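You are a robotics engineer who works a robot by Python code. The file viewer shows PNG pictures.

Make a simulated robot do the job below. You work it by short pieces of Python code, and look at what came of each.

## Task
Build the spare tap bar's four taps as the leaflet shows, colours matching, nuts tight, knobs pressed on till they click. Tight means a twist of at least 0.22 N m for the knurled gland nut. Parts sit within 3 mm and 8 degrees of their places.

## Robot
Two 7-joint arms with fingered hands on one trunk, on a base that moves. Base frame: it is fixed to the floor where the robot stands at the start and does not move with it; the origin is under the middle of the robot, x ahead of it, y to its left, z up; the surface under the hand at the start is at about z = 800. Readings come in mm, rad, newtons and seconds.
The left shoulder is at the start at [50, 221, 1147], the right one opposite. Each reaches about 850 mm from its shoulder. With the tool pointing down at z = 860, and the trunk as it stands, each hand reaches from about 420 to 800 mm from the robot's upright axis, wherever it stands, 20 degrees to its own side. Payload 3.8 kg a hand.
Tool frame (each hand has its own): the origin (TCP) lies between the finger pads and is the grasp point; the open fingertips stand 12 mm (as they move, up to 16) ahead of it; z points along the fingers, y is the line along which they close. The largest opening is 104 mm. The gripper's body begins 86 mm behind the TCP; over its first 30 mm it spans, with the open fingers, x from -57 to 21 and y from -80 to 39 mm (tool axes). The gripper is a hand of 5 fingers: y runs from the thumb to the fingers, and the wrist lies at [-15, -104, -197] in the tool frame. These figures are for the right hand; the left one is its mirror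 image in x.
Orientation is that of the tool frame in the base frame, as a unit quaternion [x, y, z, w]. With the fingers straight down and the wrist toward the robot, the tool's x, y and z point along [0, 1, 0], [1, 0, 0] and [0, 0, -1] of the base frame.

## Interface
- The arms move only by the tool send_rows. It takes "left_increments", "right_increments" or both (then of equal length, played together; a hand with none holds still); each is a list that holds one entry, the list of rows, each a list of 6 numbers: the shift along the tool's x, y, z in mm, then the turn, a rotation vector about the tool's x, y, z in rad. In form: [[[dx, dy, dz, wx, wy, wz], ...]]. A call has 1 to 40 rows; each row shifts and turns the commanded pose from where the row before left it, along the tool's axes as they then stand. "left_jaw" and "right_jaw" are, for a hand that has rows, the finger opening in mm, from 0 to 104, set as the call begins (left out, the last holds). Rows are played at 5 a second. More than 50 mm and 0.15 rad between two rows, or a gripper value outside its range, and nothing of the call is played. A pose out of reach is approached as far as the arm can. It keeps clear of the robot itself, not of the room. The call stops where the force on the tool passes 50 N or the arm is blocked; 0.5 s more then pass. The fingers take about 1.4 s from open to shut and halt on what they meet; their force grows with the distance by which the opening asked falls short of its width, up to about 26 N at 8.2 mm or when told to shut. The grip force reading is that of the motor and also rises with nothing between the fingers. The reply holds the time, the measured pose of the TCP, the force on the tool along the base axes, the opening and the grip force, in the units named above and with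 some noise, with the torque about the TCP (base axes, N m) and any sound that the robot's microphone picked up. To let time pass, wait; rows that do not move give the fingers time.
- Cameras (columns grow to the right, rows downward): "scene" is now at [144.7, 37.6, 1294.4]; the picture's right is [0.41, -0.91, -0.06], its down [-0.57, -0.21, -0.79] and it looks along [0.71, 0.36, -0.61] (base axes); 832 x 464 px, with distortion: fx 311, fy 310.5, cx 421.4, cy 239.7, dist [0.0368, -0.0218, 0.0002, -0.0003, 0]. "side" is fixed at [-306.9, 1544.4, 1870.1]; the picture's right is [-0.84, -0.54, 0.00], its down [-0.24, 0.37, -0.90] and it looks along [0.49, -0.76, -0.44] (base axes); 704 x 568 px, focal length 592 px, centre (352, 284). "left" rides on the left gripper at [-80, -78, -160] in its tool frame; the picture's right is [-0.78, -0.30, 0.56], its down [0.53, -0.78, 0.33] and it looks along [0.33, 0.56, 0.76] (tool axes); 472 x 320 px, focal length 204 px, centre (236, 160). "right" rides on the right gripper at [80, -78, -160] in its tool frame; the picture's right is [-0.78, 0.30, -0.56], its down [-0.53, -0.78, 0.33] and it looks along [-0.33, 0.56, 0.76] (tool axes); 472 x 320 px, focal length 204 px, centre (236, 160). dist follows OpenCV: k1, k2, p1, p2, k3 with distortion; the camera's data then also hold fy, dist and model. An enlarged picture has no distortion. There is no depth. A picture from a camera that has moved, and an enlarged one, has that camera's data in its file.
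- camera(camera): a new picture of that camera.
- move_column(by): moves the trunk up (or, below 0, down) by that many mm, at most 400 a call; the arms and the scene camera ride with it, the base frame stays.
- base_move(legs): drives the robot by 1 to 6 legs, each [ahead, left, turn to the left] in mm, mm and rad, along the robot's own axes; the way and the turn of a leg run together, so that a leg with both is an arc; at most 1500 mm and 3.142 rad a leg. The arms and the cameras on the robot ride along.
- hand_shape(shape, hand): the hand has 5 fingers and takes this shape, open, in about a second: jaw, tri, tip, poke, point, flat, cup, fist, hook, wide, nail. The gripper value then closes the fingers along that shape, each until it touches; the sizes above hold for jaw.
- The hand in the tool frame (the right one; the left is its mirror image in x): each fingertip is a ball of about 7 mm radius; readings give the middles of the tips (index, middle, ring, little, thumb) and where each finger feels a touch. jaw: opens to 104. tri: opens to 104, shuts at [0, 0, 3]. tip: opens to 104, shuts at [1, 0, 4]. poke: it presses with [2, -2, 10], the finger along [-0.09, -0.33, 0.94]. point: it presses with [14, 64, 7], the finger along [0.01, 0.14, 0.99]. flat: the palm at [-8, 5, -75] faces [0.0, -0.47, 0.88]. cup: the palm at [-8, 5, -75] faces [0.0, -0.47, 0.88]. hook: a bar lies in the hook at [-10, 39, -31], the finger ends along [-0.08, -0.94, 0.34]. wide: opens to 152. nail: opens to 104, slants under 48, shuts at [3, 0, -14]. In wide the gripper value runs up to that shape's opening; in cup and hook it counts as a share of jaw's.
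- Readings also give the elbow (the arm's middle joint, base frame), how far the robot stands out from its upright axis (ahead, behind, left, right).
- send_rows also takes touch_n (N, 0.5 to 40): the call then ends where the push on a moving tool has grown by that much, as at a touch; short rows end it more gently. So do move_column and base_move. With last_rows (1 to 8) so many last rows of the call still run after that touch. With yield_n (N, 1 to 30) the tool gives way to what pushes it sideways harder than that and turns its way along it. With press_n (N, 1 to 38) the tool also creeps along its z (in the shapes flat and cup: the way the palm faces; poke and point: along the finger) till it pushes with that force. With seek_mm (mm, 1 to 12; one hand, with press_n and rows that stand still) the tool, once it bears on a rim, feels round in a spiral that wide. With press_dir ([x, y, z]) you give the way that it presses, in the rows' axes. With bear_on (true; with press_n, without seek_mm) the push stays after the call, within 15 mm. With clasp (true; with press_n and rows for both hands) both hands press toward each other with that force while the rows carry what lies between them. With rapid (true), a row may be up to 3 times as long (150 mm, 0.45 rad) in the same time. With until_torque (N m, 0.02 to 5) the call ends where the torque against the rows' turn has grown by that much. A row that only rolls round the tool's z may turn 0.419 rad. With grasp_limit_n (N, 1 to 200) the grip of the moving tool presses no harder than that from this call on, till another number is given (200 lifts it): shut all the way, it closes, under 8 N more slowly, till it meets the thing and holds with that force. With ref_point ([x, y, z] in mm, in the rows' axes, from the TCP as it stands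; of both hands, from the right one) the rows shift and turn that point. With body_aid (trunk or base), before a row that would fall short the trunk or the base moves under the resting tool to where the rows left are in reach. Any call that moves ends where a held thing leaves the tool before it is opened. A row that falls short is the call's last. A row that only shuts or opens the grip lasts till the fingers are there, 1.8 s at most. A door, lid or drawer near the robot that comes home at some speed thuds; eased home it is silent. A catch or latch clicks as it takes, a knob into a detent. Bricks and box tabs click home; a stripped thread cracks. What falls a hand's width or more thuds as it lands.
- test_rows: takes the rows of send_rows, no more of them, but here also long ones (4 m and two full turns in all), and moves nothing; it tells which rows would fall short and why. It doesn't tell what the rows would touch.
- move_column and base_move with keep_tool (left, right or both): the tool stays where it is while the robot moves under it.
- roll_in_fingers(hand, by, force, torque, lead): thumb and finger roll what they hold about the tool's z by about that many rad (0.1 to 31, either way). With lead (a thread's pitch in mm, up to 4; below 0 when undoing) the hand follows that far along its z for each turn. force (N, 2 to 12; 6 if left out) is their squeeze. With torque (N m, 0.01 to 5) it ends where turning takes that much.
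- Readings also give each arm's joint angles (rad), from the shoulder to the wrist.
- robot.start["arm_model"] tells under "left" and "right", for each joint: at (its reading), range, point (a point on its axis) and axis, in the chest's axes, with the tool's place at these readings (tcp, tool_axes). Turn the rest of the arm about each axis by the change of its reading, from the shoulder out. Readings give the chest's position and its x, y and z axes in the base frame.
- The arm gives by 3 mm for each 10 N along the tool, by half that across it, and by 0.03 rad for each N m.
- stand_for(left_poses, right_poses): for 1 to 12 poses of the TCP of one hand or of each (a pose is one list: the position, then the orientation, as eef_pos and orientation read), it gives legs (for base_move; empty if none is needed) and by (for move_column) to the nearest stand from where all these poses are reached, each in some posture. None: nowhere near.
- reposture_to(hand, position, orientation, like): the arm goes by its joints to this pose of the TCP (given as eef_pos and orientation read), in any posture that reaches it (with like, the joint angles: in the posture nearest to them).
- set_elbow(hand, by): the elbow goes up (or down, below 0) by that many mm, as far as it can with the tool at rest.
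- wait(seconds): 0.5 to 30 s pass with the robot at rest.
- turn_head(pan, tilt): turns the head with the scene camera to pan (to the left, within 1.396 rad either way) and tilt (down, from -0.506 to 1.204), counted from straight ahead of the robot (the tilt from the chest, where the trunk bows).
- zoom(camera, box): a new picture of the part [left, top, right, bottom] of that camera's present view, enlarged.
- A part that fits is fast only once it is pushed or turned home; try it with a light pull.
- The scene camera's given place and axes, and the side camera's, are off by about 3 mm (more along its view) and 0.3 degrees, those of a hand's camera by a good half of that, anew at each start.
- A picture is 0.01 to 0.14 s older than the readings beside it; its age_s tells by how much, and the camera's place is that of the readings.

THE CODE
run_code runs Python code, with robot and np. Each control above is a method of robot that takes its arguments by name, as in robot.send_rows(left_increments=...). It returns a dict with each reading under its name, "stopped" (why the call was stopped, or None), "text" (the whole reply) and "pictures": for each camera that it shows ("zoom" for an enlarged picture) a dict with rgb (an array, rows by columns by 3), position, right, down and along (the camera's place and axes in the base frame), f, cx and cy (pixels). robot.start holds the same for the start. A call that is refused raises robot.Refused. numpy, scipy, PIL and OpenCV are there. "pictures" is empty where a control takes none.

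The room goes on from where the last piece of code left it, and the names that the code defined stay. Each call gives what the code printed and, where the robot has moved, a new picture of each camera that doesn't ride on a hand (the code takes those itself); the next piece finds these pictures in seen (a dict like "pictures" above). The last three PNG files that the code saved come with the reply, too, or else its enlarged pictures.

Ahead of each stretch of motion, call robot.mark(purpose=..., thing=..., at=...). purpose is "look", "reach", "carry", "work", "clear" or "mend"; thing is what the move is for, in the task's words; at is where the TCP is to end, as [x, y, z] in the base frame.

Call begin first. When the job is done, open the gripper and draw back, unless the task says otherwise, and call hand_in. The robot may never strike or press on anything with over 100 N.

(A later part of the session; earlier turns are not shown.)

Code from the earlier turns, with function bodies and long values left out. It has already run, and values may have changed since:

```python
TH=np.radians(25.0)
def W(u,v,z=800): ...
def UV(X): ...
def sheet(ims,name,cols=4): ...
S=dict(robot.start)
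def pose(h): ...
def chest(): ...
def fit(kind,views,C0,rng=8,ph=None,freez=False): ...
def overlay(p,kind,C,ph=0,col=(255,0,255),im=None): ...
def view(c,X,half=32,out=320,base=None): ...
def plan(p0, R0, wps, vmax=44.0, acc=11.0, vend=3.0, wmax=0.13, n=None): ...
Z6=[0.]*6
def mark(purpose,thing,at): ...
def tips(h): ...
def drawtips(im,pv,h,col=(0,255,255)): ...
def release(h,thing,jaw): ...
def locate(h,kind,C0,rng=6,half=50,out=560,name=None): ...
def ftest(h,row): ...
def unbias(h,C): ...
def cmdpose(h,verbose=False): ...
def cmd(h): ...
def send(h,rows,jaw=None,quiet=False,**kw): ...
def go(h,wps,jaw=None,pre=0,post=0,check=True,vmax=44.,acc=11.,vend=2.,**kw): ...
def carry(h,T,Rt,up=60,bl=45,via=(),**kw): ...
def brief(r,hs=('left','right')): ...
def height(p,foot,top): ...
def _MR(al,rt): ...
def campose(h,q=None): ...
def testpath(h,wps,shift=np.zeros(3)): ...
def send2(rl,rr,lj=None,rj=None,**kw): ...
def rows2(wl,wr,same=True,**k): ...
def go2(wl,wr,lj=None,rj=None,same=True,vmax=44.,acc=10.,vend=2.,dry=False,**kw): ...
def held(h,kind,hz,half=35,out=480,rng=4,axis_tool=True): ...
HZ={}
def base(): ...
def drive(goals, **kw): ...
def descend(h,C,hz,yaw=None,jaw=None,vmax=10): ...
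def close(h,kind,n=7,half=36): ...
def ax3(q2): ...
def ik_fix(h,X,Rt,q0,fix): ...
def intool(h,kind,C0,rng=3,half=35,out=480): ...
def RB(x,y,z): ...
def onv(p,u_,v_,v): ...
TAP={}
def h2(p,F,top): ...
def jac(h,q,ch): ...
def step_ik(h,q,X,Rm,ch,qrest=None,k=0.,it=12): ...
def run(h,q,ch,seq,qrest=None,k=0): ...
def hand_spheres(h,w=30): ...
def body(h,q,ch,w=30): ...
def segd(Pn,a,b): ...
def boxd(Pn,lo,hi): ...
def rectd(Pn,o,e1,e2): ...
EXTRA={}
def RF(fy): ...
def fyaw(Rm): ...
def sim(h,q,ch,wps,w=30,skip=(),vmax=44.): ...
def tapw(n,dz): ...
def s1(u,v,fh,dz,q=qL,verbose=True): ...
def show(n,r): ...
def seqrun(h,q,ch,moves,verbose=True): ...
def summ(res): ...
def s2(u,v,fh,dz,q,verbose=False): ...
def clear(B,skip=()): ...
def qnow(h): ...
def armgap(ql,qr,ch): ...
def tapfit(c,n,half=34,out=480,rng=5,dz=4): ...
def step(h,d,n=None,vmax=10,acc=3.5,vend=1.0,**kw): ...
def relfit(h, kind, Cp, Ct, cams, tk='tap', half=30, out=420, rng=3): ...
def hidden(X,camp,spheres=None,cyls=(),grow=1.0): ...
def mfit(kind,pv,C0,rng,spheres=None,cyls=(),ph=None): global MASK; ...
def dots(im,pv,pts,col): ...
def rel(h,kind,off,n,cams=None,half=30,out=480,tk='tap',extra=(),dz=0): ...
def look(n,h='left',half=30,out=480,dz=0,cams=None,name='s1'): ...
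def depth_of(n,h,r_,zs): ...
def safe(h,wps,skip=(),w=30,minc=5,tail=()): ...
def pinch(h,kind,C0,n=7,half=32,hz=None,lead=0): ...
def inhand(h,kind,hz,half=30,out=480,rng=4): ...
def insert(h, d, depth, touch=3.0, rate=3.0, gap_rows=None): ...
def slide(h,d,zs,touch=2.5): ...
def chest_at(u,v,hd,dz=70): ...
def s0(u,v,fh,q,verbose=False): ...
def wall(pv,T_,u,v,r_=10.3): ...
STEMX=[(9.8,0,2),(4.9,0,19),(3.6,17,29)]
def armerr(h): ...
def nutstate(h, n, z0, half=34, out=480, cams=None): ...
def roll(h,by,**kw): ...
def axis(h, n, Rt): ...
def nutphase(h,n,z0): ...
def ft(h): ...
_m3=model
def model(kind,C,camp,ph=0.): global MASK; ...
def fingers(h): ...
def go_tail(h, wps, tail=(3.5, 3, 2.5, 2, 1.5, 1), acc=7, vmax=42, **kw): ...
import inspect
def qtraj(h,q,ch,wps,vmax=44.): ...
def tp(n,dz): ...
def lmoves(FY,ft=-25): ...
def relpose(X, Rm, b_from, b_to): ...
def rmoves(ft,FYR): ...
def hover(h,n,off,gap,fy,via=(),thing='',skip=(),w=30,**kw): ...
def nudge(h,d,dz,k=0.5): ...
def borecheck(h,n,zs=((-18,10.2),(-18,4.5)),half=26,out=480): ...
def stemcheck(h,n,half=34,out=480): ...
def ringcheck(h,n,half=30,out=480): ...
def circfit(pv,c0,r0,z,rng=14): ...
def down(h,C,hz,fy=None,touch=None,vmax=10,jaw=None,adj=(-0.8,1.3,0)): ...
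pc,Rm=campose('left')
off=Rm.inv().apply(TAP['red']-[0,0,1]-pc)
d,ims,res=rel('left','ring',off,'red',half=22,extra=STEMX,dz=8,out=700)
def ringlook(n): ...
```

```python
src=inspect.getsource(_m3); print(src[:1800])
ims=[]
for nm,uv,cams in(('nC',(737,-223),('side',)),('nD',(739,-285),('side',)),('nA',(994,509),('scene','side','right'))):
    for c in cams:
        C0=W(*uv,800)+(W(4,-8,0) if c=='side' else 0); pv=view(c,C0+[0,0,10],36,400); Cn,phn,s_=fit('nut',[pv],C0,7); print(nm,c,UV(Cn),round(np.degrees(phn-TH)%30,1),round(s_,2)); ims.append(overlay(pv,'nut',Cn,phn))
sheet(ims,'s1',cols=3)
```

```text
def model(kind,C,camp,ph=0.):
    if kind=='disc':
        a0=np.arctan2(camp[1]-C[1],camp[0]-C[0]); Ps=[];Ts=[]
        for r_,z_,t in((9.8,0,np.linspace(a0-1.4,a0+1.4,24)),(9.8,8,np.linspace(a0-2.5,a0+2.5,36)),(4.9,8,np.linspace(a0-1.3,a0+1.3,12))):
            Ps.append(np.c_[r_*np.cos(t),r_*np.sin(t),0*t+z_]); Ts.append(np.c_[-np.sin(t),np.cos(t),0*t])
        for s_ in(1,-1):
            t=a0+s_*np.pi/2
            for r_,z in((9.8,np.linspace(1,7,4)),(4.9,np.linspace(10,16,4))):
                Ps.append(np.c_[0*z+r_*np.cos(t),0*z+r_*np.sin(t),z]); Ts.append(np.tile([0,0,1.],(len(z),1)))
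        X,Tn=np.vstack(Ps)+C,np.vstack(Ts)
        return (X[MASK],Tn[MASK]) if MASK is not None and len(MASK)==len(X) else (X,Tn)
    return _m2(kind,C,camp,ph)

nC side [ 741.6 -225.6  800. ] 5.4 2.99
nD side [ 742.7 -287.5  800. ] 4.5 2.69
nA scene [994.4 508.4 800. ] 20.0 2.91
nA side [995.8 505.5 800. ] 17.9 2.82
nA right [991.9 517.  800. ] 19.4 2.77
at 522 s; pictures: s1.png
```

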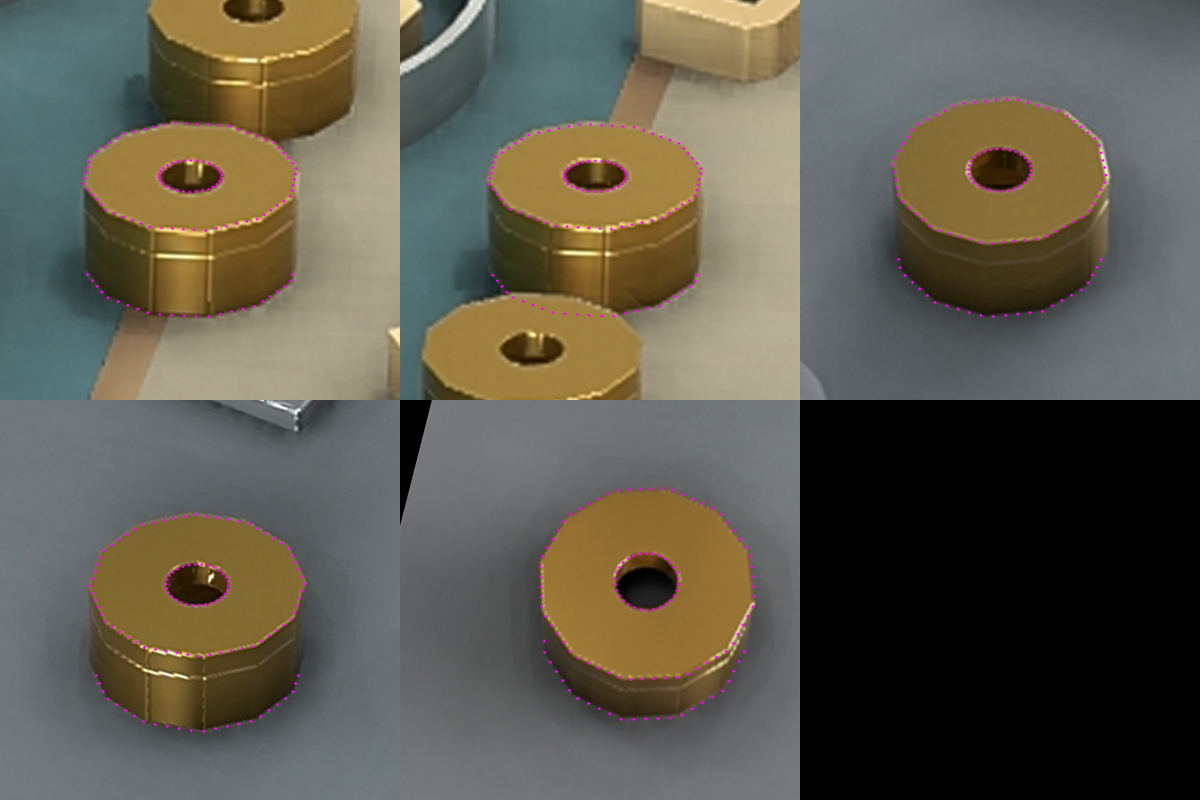

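```python
X,Tn=model('nut',np.zeros(3),np.array([0,0,1000.]),0.); top=X[(np.hypot(X[:,0],X[:,1])>15)&(X[:,2]>10)]
a=np.degrees(np.arctan2(top[:,1],top[:,0]))%30; rr=np.hypot(top[:,0],top[:,1]); print(sorted(set(zip(np.round(a).tolist(),np.round(rr,2).tolist()))))
p,Rm=cmd('left'); CnC=W(738.5,-221,800); CnD=W(739.5,-283,800)
for nm,Cn in(('nC',CnC),('nD',CnD)):
  for f in(-25,-10,5,20):
    wps=[(p+[0,0,92],Rm,55),(W(960,20,1000),RF((f-25)/2),130),(Cn+W(10,10,160),RF(f),70),(Cn+[0,0,50],RF(f))]
    q,r=sim('left',qnow('left'),chest(),wps,w=49,skip=('red',nm)); show(nm+str(f),r)
    q,r=sim('left',q,chest(),[(Cn+[0,0,15],RF(f))],w=49,skip=(nm,)); show('   down',r)
```

```text
[(3.0, 18.68), (9.0, 18.88), (15.0, 19.31), (21.0, 18.88), (27.0, 18.68)]
   nC-25 err 0.0 mg 0.45 j 4 q2 1.31 (39, 'green', 5) [1139.0, -315.0, 1147.0]
      down err 0.0 mg 0.63 j 4 q2 0.97 (30, 'nD', 5) [1135.0, -296.0, 1128.0]
   nC-10 err 0.0 mg 0.45 j 4 q2 1.29 (39, 'green', 5) [1142.0, -325.0, 1153.0]
      down err 0.0 mg 0.8 j 4 q2 1.01 (34, 'nD', 15) [1138.0, -309.0, 1137.0]
   nC5 err 0.0 mg 0.45 j 4 q2 1.25 (39, 'green', 5) [1140.0, -322.0, 1154.0]
      down err 0.0 mg 0.88 j 4 q2 1.01 (32, 'nD', 14) [1137.0, -308.0, 1139.0]
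   nC20 err 0.0 mg 0.46 j 4 q2 1.2 (39, 'green', 5) [1134.0, -309.0, 1152.0]
      down err 0.0 mg 0.88 j 4 q2 0.96 (29, 'nD', 12) [1131.0, -295.0, 1137.0]
   nD-25 err 0.0 mg 0.44 j 4 q2 1.38 (39, 'green', 5) [1141.0, -319.0, 1145.0]
      down err 0.0 mg 0.4 j 4 q2 0.97 (26, 'nC', 0) [1133.0, -290.0, 1124.0]
   nD-10 err 0.0 mg 0.44 j 4 q2 1.37 (39, 'green', 5) [1150.0, -338.0, 1154.0]
      down err 0.0 mg 0.69 j 4 q2 1.06 (34, 'nC', 0) [1145.0, -320.0, 1136.0]
   nD5 err 0.0 mg 0.45 j 4 q2 1.34 (39, 'green', 5) [1151.0, -340.0, 1158.0]
      down err 0.0 mg 0.8 j 4 q2 1.07 (39, 'nC', 5) [1145.0, -324.0, 1142.0]
   nD20 err 0.0 mg 0.46 j 4 q2 1.29 (39, 'green', 5) [1146.0, -331.0, 1156.0]
      down err 0.0 mg 0.83 j 4 q2 1.04 (31, 'nC', 5) [1141.0, -316.0, 1141.0]
at 522 s; pictures: scene, side
```

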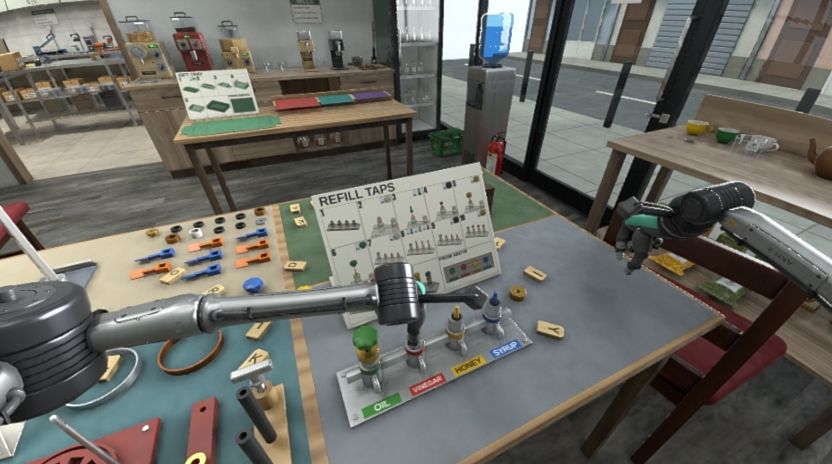

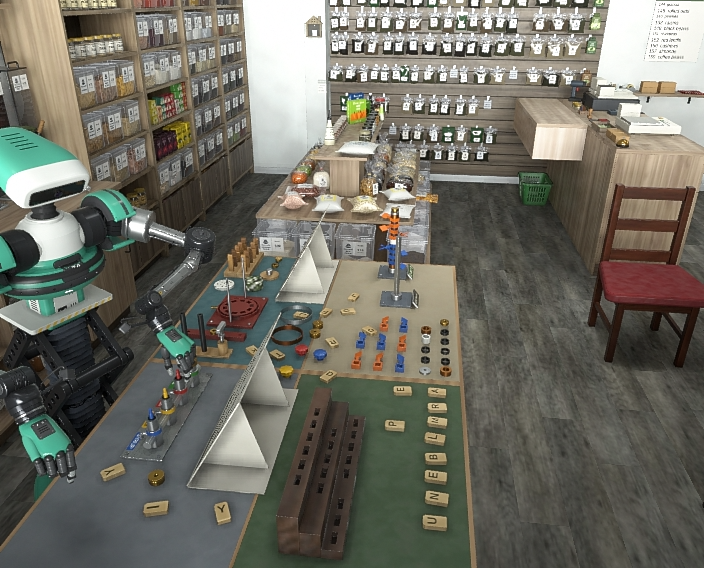

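```python
f=-24.6; Cn=CnC
wps=[(p+[0,0,92],Rm,55),(W(960,20,1000),RF(-25),130),(Cn+W(10,10,160),RF(f),70),(Cn+[0,0,55],RF(f))]
safe('left',wps,w=49,skip=('red','nC')); mark('reach','gland nut',Cn+[0,0,15]); go('left',wps)
CnC,phC,im=locate('left','nut',Cn,rng=8); sheet([im],'s1')
pr,Rr=cmd('right'); CnA=W(993,510,800)
for f in(-11,-26,-41):
    wps=[(CnA+W(15,25,140),RF(f),60),(CnA+[0,0,55],RF(f))]
    q,r=sim('right',qnow('right'),chest(),wps,w=49,skip=('nA',)); show('nA'+str(f),r)
    q,r=sim('right',q,chest(),[(CnA+[0,0,15],RF(f))],w=49,skip=('nA',)); show('   down',r)
    for ft_ in(-10,):
        q2,r=sim('right',q,chest(),[(CnA+[0,0,175],RF(f),50),(tp('blue',90),RF(ft_),30),(tp('blue',5),RF(ft_))],w=49,skip=('nA','blue')); show('   blue',r)
        q3,r=sim('right',q2,chest(),[(tp('blue',3),RF(ft_-35))],w=49,skip=('nA','blue')); show('   turn',r)
```

```text
sim err 0.0 mg 0.45 j 4 q2 1.31 (39, 'green', 5) [1139.0, -318.0, 1149.0]
t526.5 left [ 735.3 -221.5  855.8] err [-3.2 -0.5  0.8] yaw 155.5 tilt 0.3 F [0.2, 0.5, 0.0] w 48.1 g 0.1 stop None
seen nut [ 738.1 -220.3  800. ] phase -23.8 score 2.44 vs guess [-0.4  0.7]
   nA-11 err 7.5 mg 0.0 j 7 q2 0.93 (55, 'leaf1', 0) [1419.0, 448.0, 1099.0]
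      down err 6.5 mg 0.0 j 7 q2 0.57 (30, 'blue', 23) [1410.0, 440.0, 1096.0]
      blue err 0.0 mg 0.02 j 7 q2 0.82 (32, 'pipe', 5) [1468.0, 483.0, 1118.0]
      turn err 0.0 mg 0.25 j 5 q2 0.79 (26, 'pipe', 5) [1435.0, 459.0, 1101.0]
   nA-26 err 0.0 mg 0.2 j 7 q2 0.93 (51, 'pipe', 6) [1419.0, 441.0, 1086.0]
      down err 0.0 mg 0.37 j 7 q2 0.54 (28, 'blue', 23) [1413.0, 429.0, 1075.0]
      blue err 0.0 mg 0.38 j 7 q2 0.76 (32, 'pipe', 5) [1474.0, 468.0, 1081.0]
      turn err 0.0 mg 0.12 j 5 q2 0.73 (26, 'pipe', 5) [1442.0, 440.0, 1063.0]
   nA-41 err 0.0 mg 0.24 j 7 q2 0.93 (46, 'pipe', 6) [1409.0, 432.0, 1085.0]
      down err 0.0 mg 0.24 j 5 q2 0.49 (36, 'pipe', 7) [1404.0, 420.0, 1074.0]
      blue err 0.0 mg 0.26 j 5 q2 0.76 (32, 'pipe', 5) [1474.0, 468.0, 1082.0]
      turn err 0.0 mg 0.12 j 5 q2 0.73 (26, 'pipe', 5) [1442.0, 440.0, 1063.0]
at 527 s; pictures: scene, side, s1.png
```

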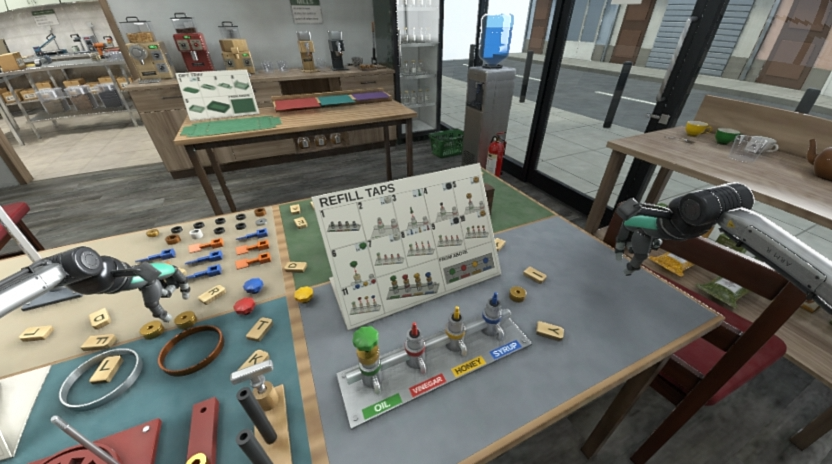

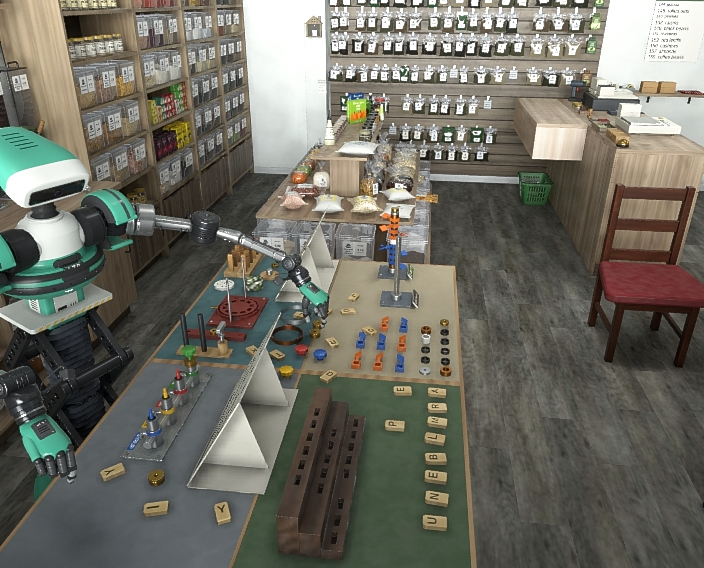

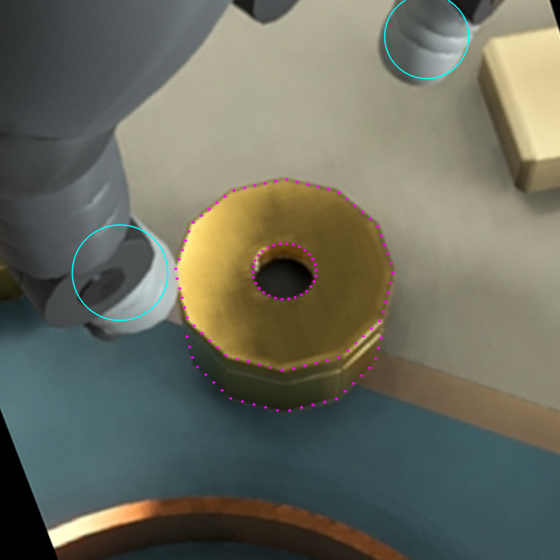

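```python
f=-41
wps=[(CnA+W(15,25,140),RF(f),60),(CnA+[0,0,55],RF(f))]
safe('right',wps,w=49,skip=('nA',)); mark('reach','gland nut',CnA+[0,0,15]); go('right',wps,jaw=50,acc=9)
C,ph,im=locate('right','nut',CnA,rng=8); sheet([im],'s1'); print(np.degrees(ph-TH)%30)
```

```text
sim err 0.0 mg 0.24 j 7 q2 0.93 (46, 'pipe', 6) [1409.0, 432.0, 1085.0]
t528.9 right [993.8 510.6 854.6] err [ 0.8  0.6 -0.4] yaw 139.3 tilt 0.4 F [0.0, 0.3, 0.5] w 47.3 g 0.1 stop None
seen nut [992.  515.6 800. ] phase -11.0 score 2.52 vs guess [-1.   5.6]
18.974886880983778
at 529 s; pictures: scene, side, s1.png
```

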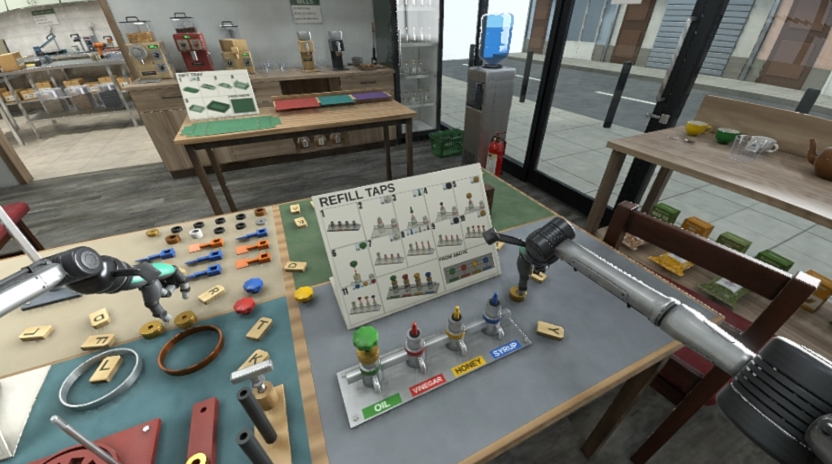

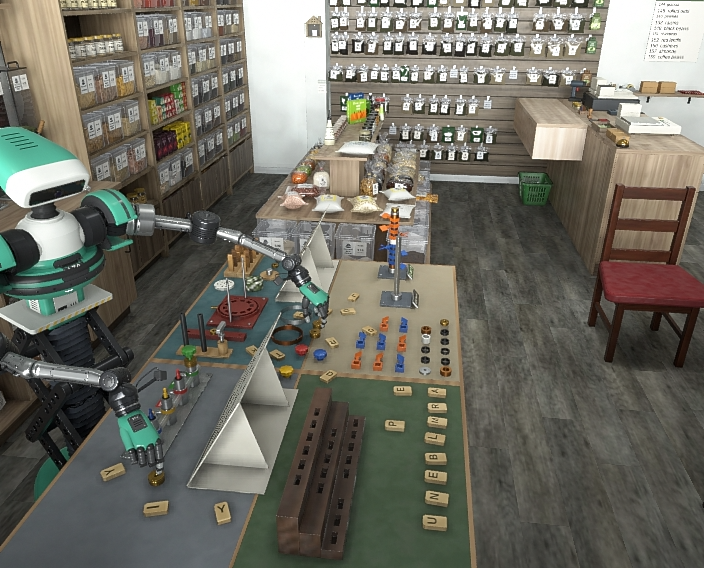

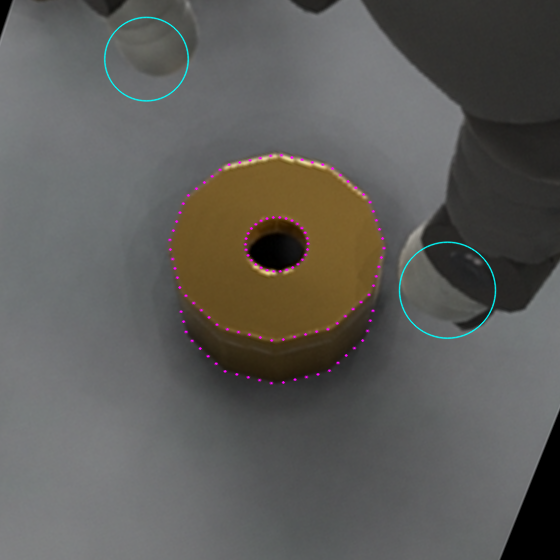

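```python
down('right',C,15,adj=(0.5,0.7,0))
offR,im0,im1=pinch('right','nut',C,n=10,hz=14.7,half=40)
sheet([im0,im1],'s1'); print(HZ)
```

```text
t530.4 right [992.3 513.1 813.2] err [-0.1  0.1 -1.8] yaw 139.5 tilt 0.4 F [0.5, 0.2, 0.8] w 47.3 g 0.1 stop None
before [ 0.8  2.4 11. ] score 2.39 corr [1.8 0.2] -2.0
t532.2 right [991.7 512.5 814.4] err [ 0.6  0.8 -2.6] yaw 139.3 tilt 0.4 F [0.9, 0.6, 0.5] w 31.8 g 10.1 stop None
held nut uvz [991.9 514.8 800.1] tool [-1.2  2.6 14.6] score 2.38 touch [[1.1, 18.0, 4.3], [0.3, -19.1, 3.0]]
tips [0.5, 22.7, 3.3] [0.4, -24.9, 2.5]
{'left': 12.6, 'right': np.float64(14.549821951832428)}
at 532 s; pictures: scene, side, s1.png
```

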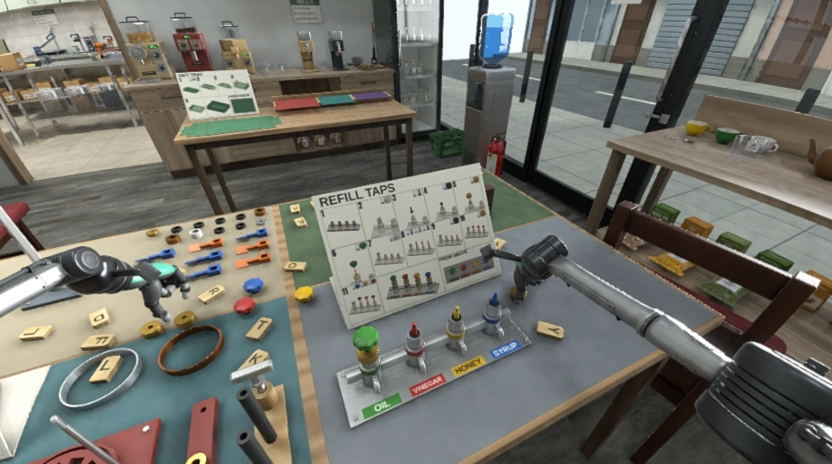

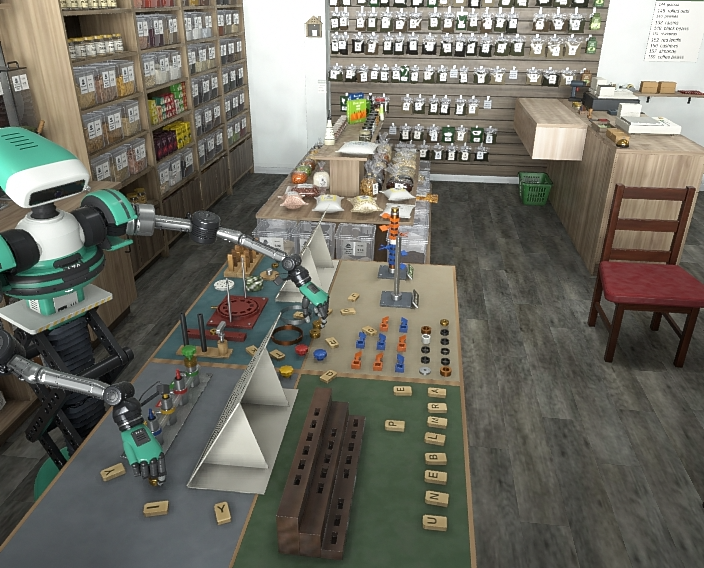

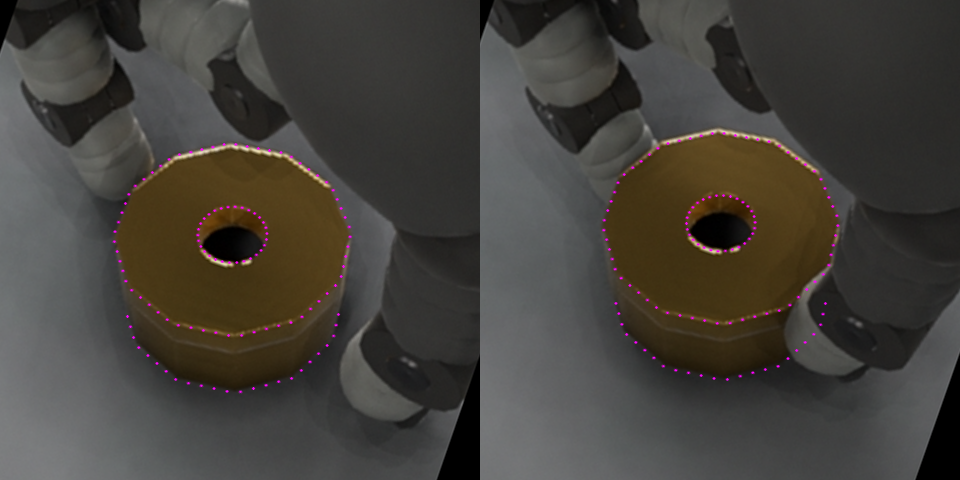

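```python
EXTRA.pop('nA'); TAPL=dict(TAP); TAP['blue']=W(1045.6,392.6,887); p,Rm=cmd('right')
hover('right','blue',offR,20,-10,via=[(p+[0,0,150],Rm,50),(tp('blue',88),RF(-12),35)],thing='gland nut',w=40)
offR,im=inhand('right','nut',HZ['right'],half=36)
d,ims,res=rel('right','nut',offR,'blue',half=44,extra=STEMX,dz=5); print(d,armerr('right')); sheet(ims,'s1')
```

```text
sim err 0.0 mg 0.27 j 5 q2 0.76 (47, 'pipe', 7) [1470.0, 473.0, 1092.0]
t536.6 right [1048.7  390.7  919.8] err [ 0.7 -0.2 -1.8] yaw 170.4 tilt 0.0 F [-0.5, 0.0, -0.6] w 30.4 g 10.2 stop None
in hand nut [-1.6  3.4 14.5] 2.57
   right tap [1046.1  392.4  887. ] rel [ 0.5  0.5 17.9] tool [ -0.7  -0.4 -17.9] scores 2.28 2.65
   side tap [1052.9  381.3  887. ] rel [ 1.1  0.5 17.9] tool [ -0.7  -1.  -17.9] scores 0 2.53
rel uvz [ 0.7  0.6 18.1] tool [ -0.7  -0.6 -18.1] miss 0.3
[ -0.7  -0.6 -18.1] [-0.1 -1.2  1.9]
at 537 s; pictures: scene, side, s1.png
```

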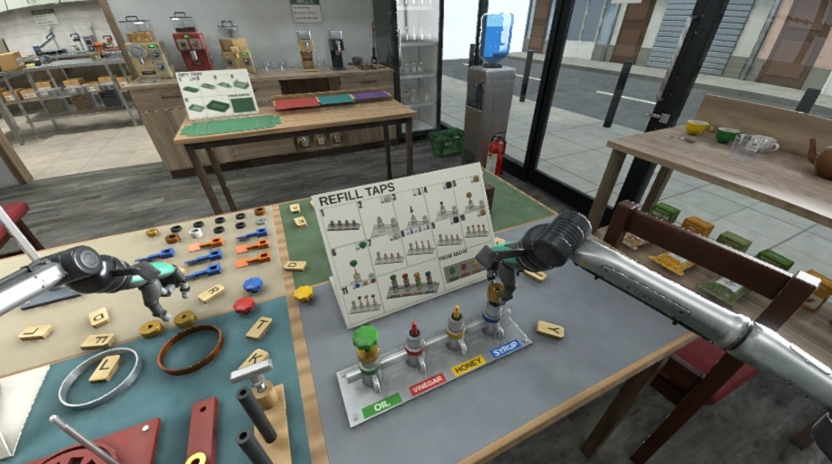

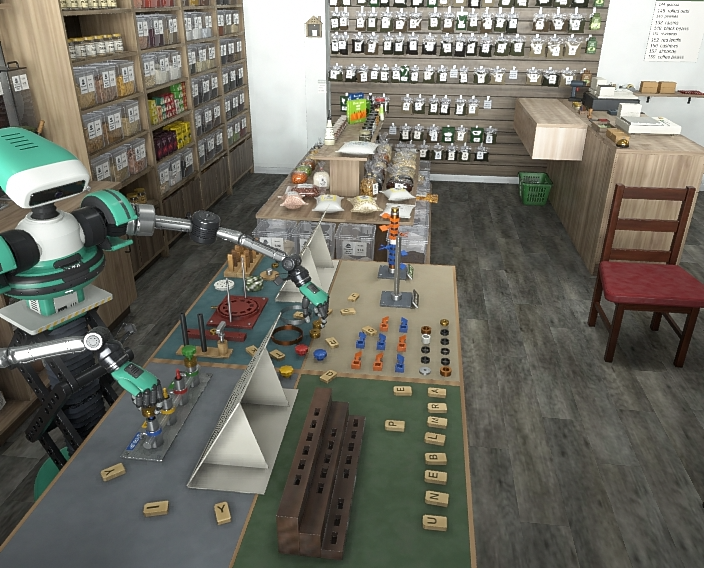

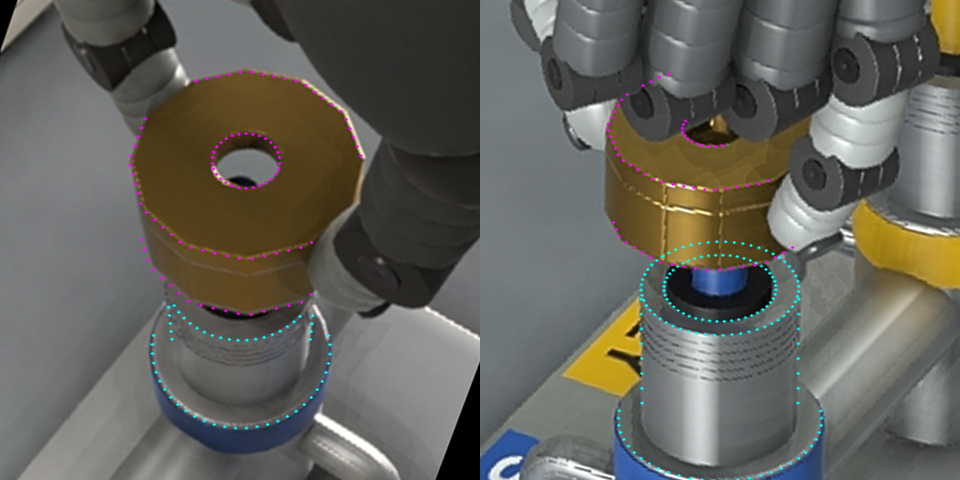

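```python
r=slide('right',np.array([-0.6,-0.2,-18.1]),[0.8,1.2,1.8,2.2,2.5,2,1.5,1.2,1.2,1.5,1.2],touch=2.5)
d,ims,res=rel('right','nut',offR,'blue',half=34,extra=STEMX,dz=8); print(d,armerr('right')); sheet(ims,'s1')
```

```text
t539.2 [1047.3  389.6  906.3] F [-0.5, -0.1, -0.4] went down 13.5 of 17.1 gap was 18.1 | stopped in row 11 (rig []
   right tap [1046.5  393.4  887. ] rel [0.5 0.4 4.5] tool [-0.5 -0.5 -4.5] scores 2.61 2.22
   side tap [1052.9  381.3  887. ] rel [0.7 1.8 4.5] tool [-1.9 -0.4 -4.5] scores 0 2.14
rel uvz [0.6 0.9 4. ] tool [-1.  -0.5 -4. ] miss 0.55
[-1.  -0.5 -4. ] [ 0.   0.2 -0.2]
at 539 s; pictures: scene, side, s1.png
```

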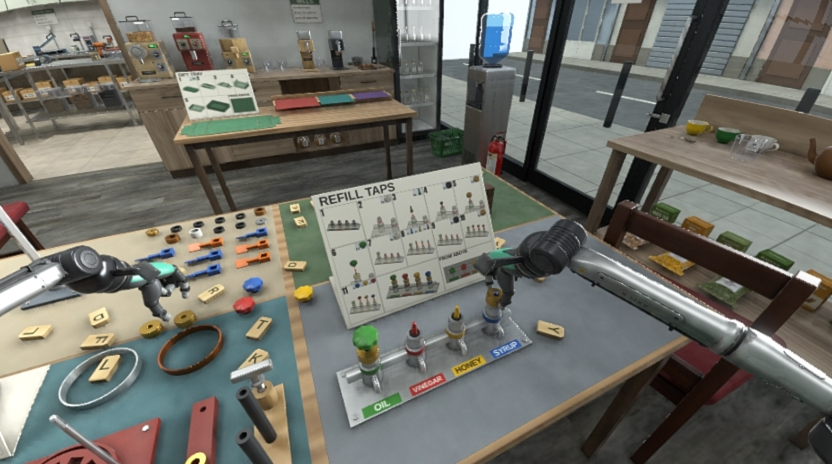

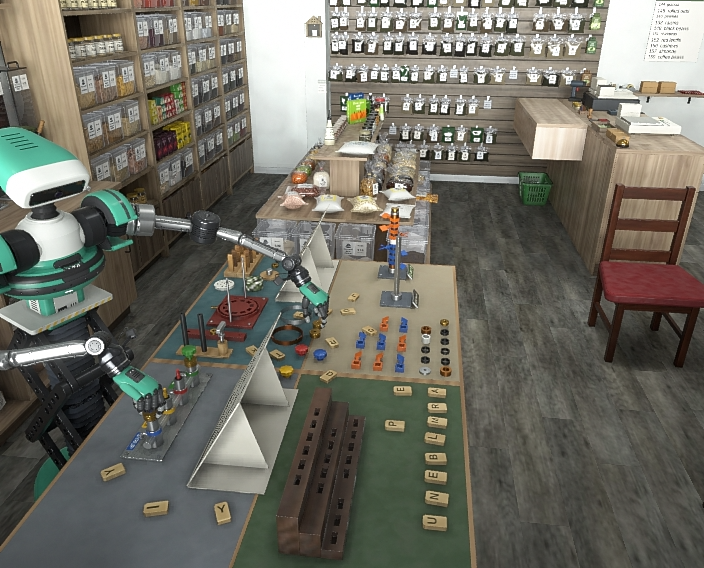

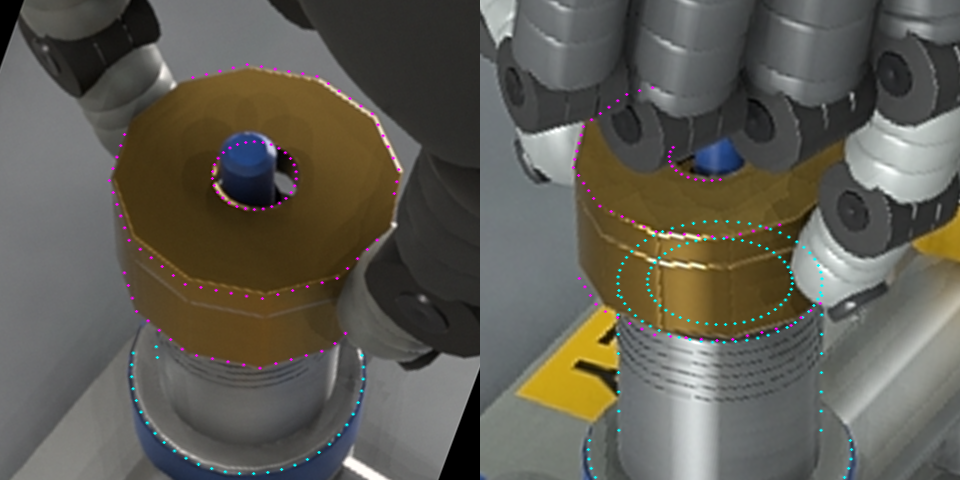

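```python
send('right',[[0.6,0.4,-0.3,0,0,0],[0.5,0.3,0,0,0,0],Z6],quiet=True)
d,ims,res=rel('right','nut',offR,'blue',half=30,extra=STEMX,dz=10,out=600); print(d,armerr('right'),S['right_force'],S['right_touch']); sheet(ims,'s1')
```

```text
right tap [1047.   393.2  887. ] rel [ 0.8 -0.2  3. ] tool [ 0.1 -0.9 -3. ] scores 2.39 2.31
   side tap [1052.9  381.3  887. ] rel [ 2.  -0.7  3. ] tool [ 0.3 -2.1 -3. ] scores 0 1.9
rel uvz [ 1.3 -0.3  3.5] tool [ 0.1 -1.3 -3.5] miss 0.45
[ 0.1 -1.3 -3.5] [-1.1 -0.9  1.3] [0.1, -0.3, -0.2] [[0.1, 17.5, 4.0], None, None, None, [0.3, -20.3, 3.2]]
at 540 s; pictures: scene, side, s1.png
```

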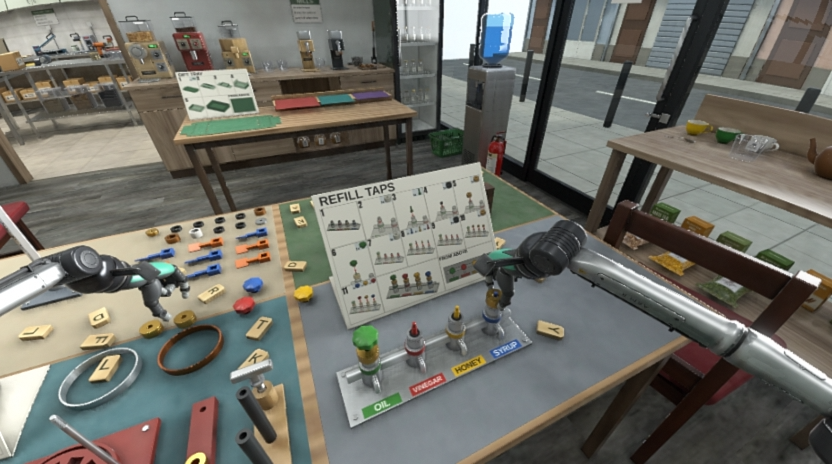

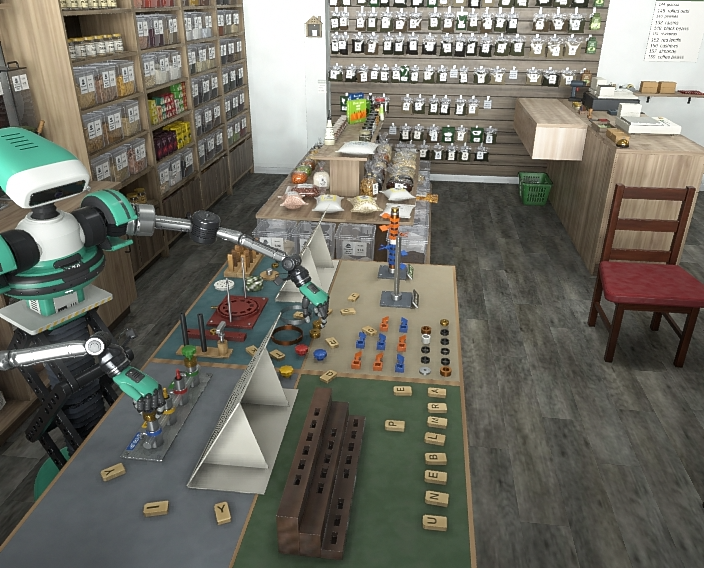

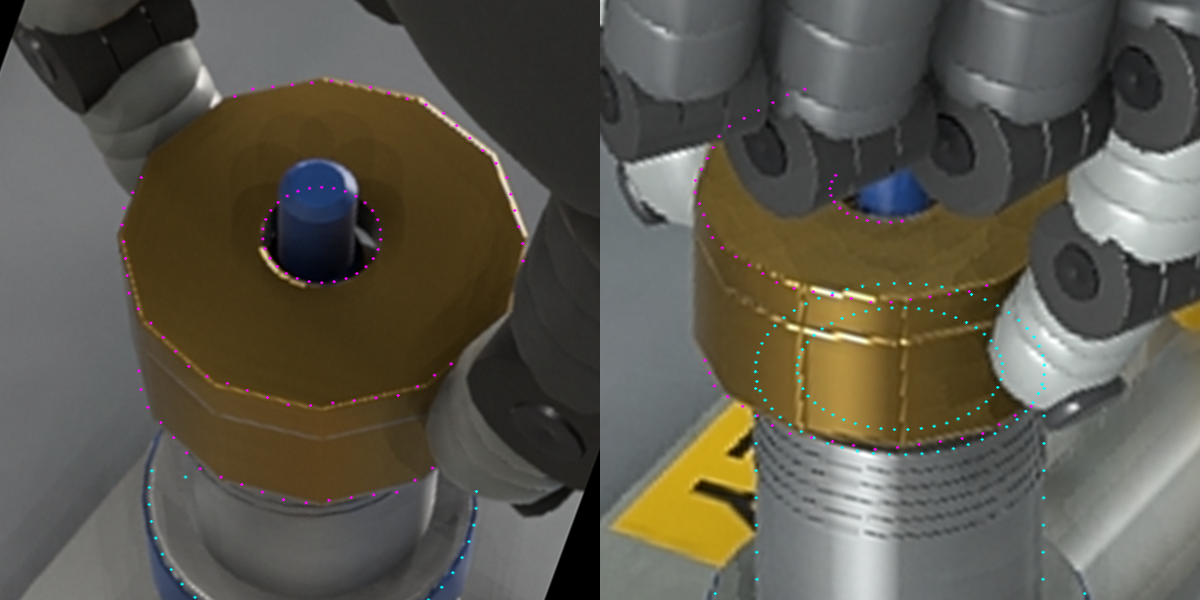

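```python
r=slide('right',np.array([0.1,-0.5,-3.5]),[0.4,0.6,1,1.2,1.2,1.2,1.2,1.2,1.2,1],touch=2.5)
d,ims,res=rel('right','nut',offR,'blue',half=32,extra=STEMX,dz=10,out=600); print(d,armerr('right'),S['right_force']); sheet(ims,'s1')
```

```text
t542.2 [1046.4  389.   896.9] F [1.2, 1.6, 0.6] went down 8.5 of 10.2 gap was 3.5 |  []
   right tap [1045.7  392.   887. ] rel [-0.2  0.1 -5.4] tool [-0.   0.2  5.4] scores 2.66 2.27
   side tap [1052.9  381.3  887. ] rel [ 0.7 -0.  -5.4] tool [-0.1 -0.7  5.4] scores 0 2.01
rel uvz [ 0.1  0.  -5.1] tool [-0.1 -0.1  5.1] miss 0.45
[-0.1 -0.1  5.1] [ 0.7  0.4 -0.5] [1.2, 1.6, 0.6]
at 542 s; pictures: scene, side, s1.png
```

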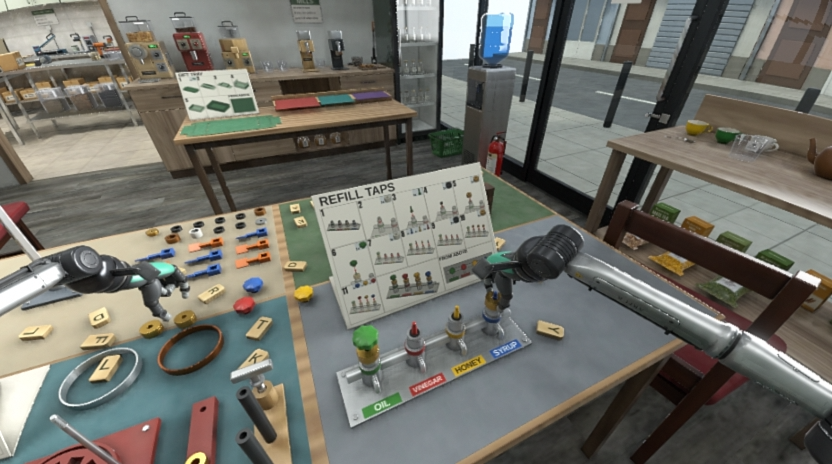

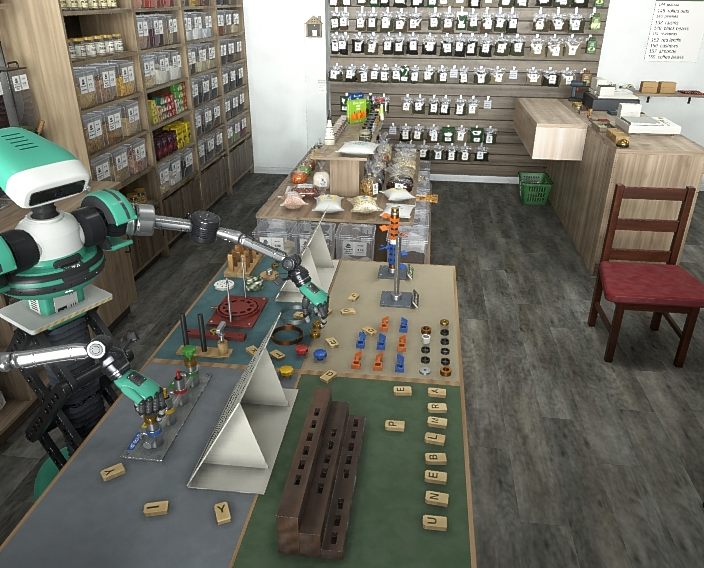

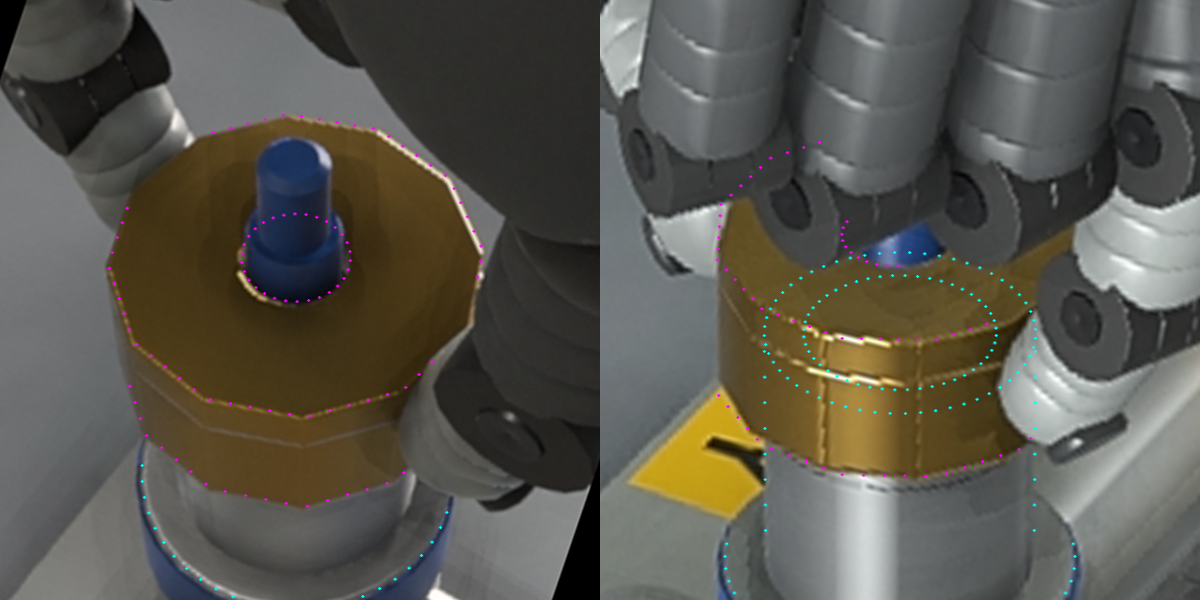

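```python
mark('work','gland nut',pose('right')[0]-[0,0,6.3])
r=roll('right',6.28,lead=2.8,force=6,torque=0.08); print([l for l in r['text'].split('\n') if not l.startswith(('left','robot','chest','head','trunk','stands'))])
d,ims,res=nutstate('right','blue',-8); print(d); sheet(ims,'s1')
```

```text
t564.6 right [1047.   389.3  894.3] err  yaw 170.4 tilt 0.1 F [0.2, -0.6, -0.2] w 34.2 g 0.0 stop None
    fingers rolled: 6.283 | strokes: 11
   took 22.4 [('fingers rolled', 6.283)]
['time_s: 564.6', 'right_eef_pos: [784.4, 795.3, 894.3]', 'right_orientation: [0.795, -0.606, -0.001, 0.0]', 'right_force: [0.2, -0.6, -0.2]', 'right_ft_torque: [0.02, -0.04, 0.03]', 'right_grip_width: 34.2', 'right_grasp_force: 0.0', 'right_shape: tip', 'right_fingertips: [[8.5, 25.6, 5.2], [-8.6, -1.5, -50.0], [-24.7, -5.5, -60.1], [-37.5, -6.5, -65.9], [-8.5, -26.8, 4.3]]', 'right_joint angles: [0.962, 0.737, -1.038, 1.649, -2.389, 1.079, -2.566]', 'right_elbow: [1135.3, 1046.5, 1085.0]', 'fingers rolled: 6.283', 'strokes: 11']
   right tap [1046.1  392.6  887. ] rel [-0.6  0.4 -7.9] tool [-0.3  0.6  7.9] scores 2.59 2.42
   side tap [1052.9  381.3  887. ] rel [-0.1  0.2 -7.9] tool [-0.1  0.2  7.9] scores 0 2.04
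rel uvz [-0.4  0.3 -7.7] tool [-0.2  0.4  7.7] miss 0.15
[-0.2  0.4  7.7]
at 565 s; pictures: scene, side, s1.png
```

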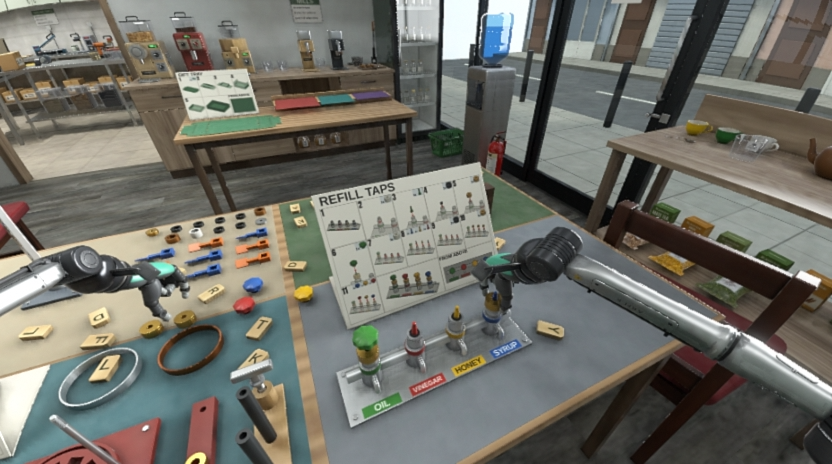

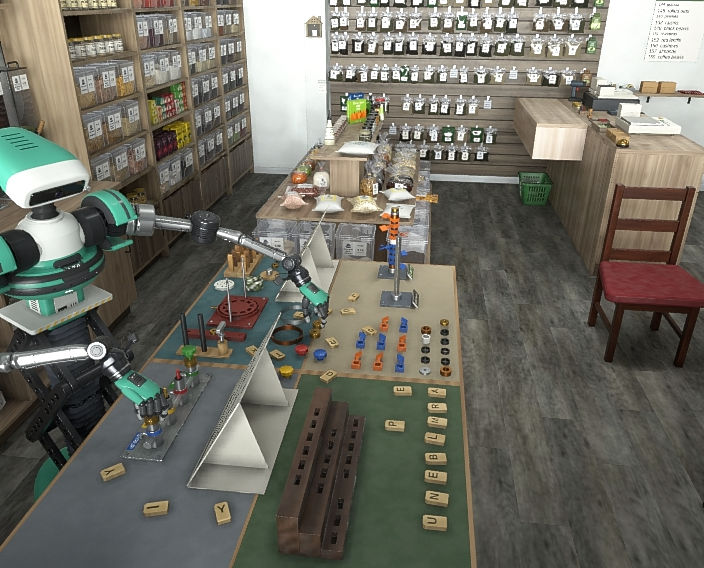

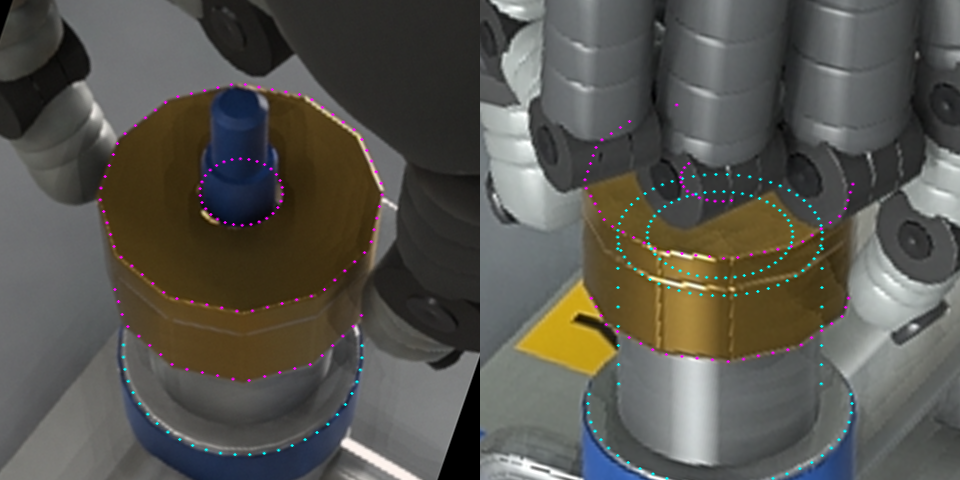

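```python
r=roll('right',10.5,lead=2.6,force=6,torque=0.08); print([l for l in r['text'].split('\n') if not l.startswith(('left','robot','chest','head','trunk','stands'))])
d,ims,res=nutstate('right','blue',-11); print(d); sheet(ims,'s1')
```

```text
t595.0 right [1045.2  388.6  890.5] err  yaw 170.4 tilt 0.1 F [0.0, 0.5, 0.2] w 43.9 g 0.0 stop the twist at the wrist rose to the torque asked for
    fingers rolled: 8.535 | strokes: 14 | stopped: the twist at the wrist rose to the torque asked for
   took 30.4 [('fingers rolled', 8.535)]
['time_s: 595.0', 'right_eef_pos: [783.1, 793.9, 890.5]', 'right_orientation: [0.795, -0.606, -0.001, 0.0]', 'right_force: [0.0, 0.5, 0.2]', 'right_mean force: [1.01, 0.24, 0.01]', 'right_ft_torque: [0.02, -0.04, 0.01]', 'right_grip_width: 43.9', 'right_grasp_force: 0.0', 'right_shape: tip', 'right_fingertips: [[-0.3, 27.6, 3.3], [-9.2, -4.0, -50.8], [-24.1, -7.6, -57.6], [-35.2, -6.9, -64.5], [-0.5, -29.0, 2.6]]', 'right_joint angles: [0.958, 0.735, -1.042, 1.644, -2.393, 1.07, -2.566]', 'right_elbow: [1136.0, 1044.6, 1082.1]', 'fingers rolled: 8.535', 'strokes: 14', 'stopped: the twist at the wrist rose to the torque asked for']
   right tap [1045.6  394.   887. ] rel [ -0.3   0.3 -11. ] tool [-0.3  0.3 11. ] scores 2.67 2.41
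   side tap [1052.9  381.3  887. ] rel [  0.1   0.2 -11. ] tool [-0.2 -0.1 11. ] scores 0 2.22
rel uvz [ -0.1   0.3 -10.9] tool [-0.3  0.1 10.9] miss 0.18
[-0.3  0.1 10.9]
at 595 s; pictures: scene, side, s1.png
```

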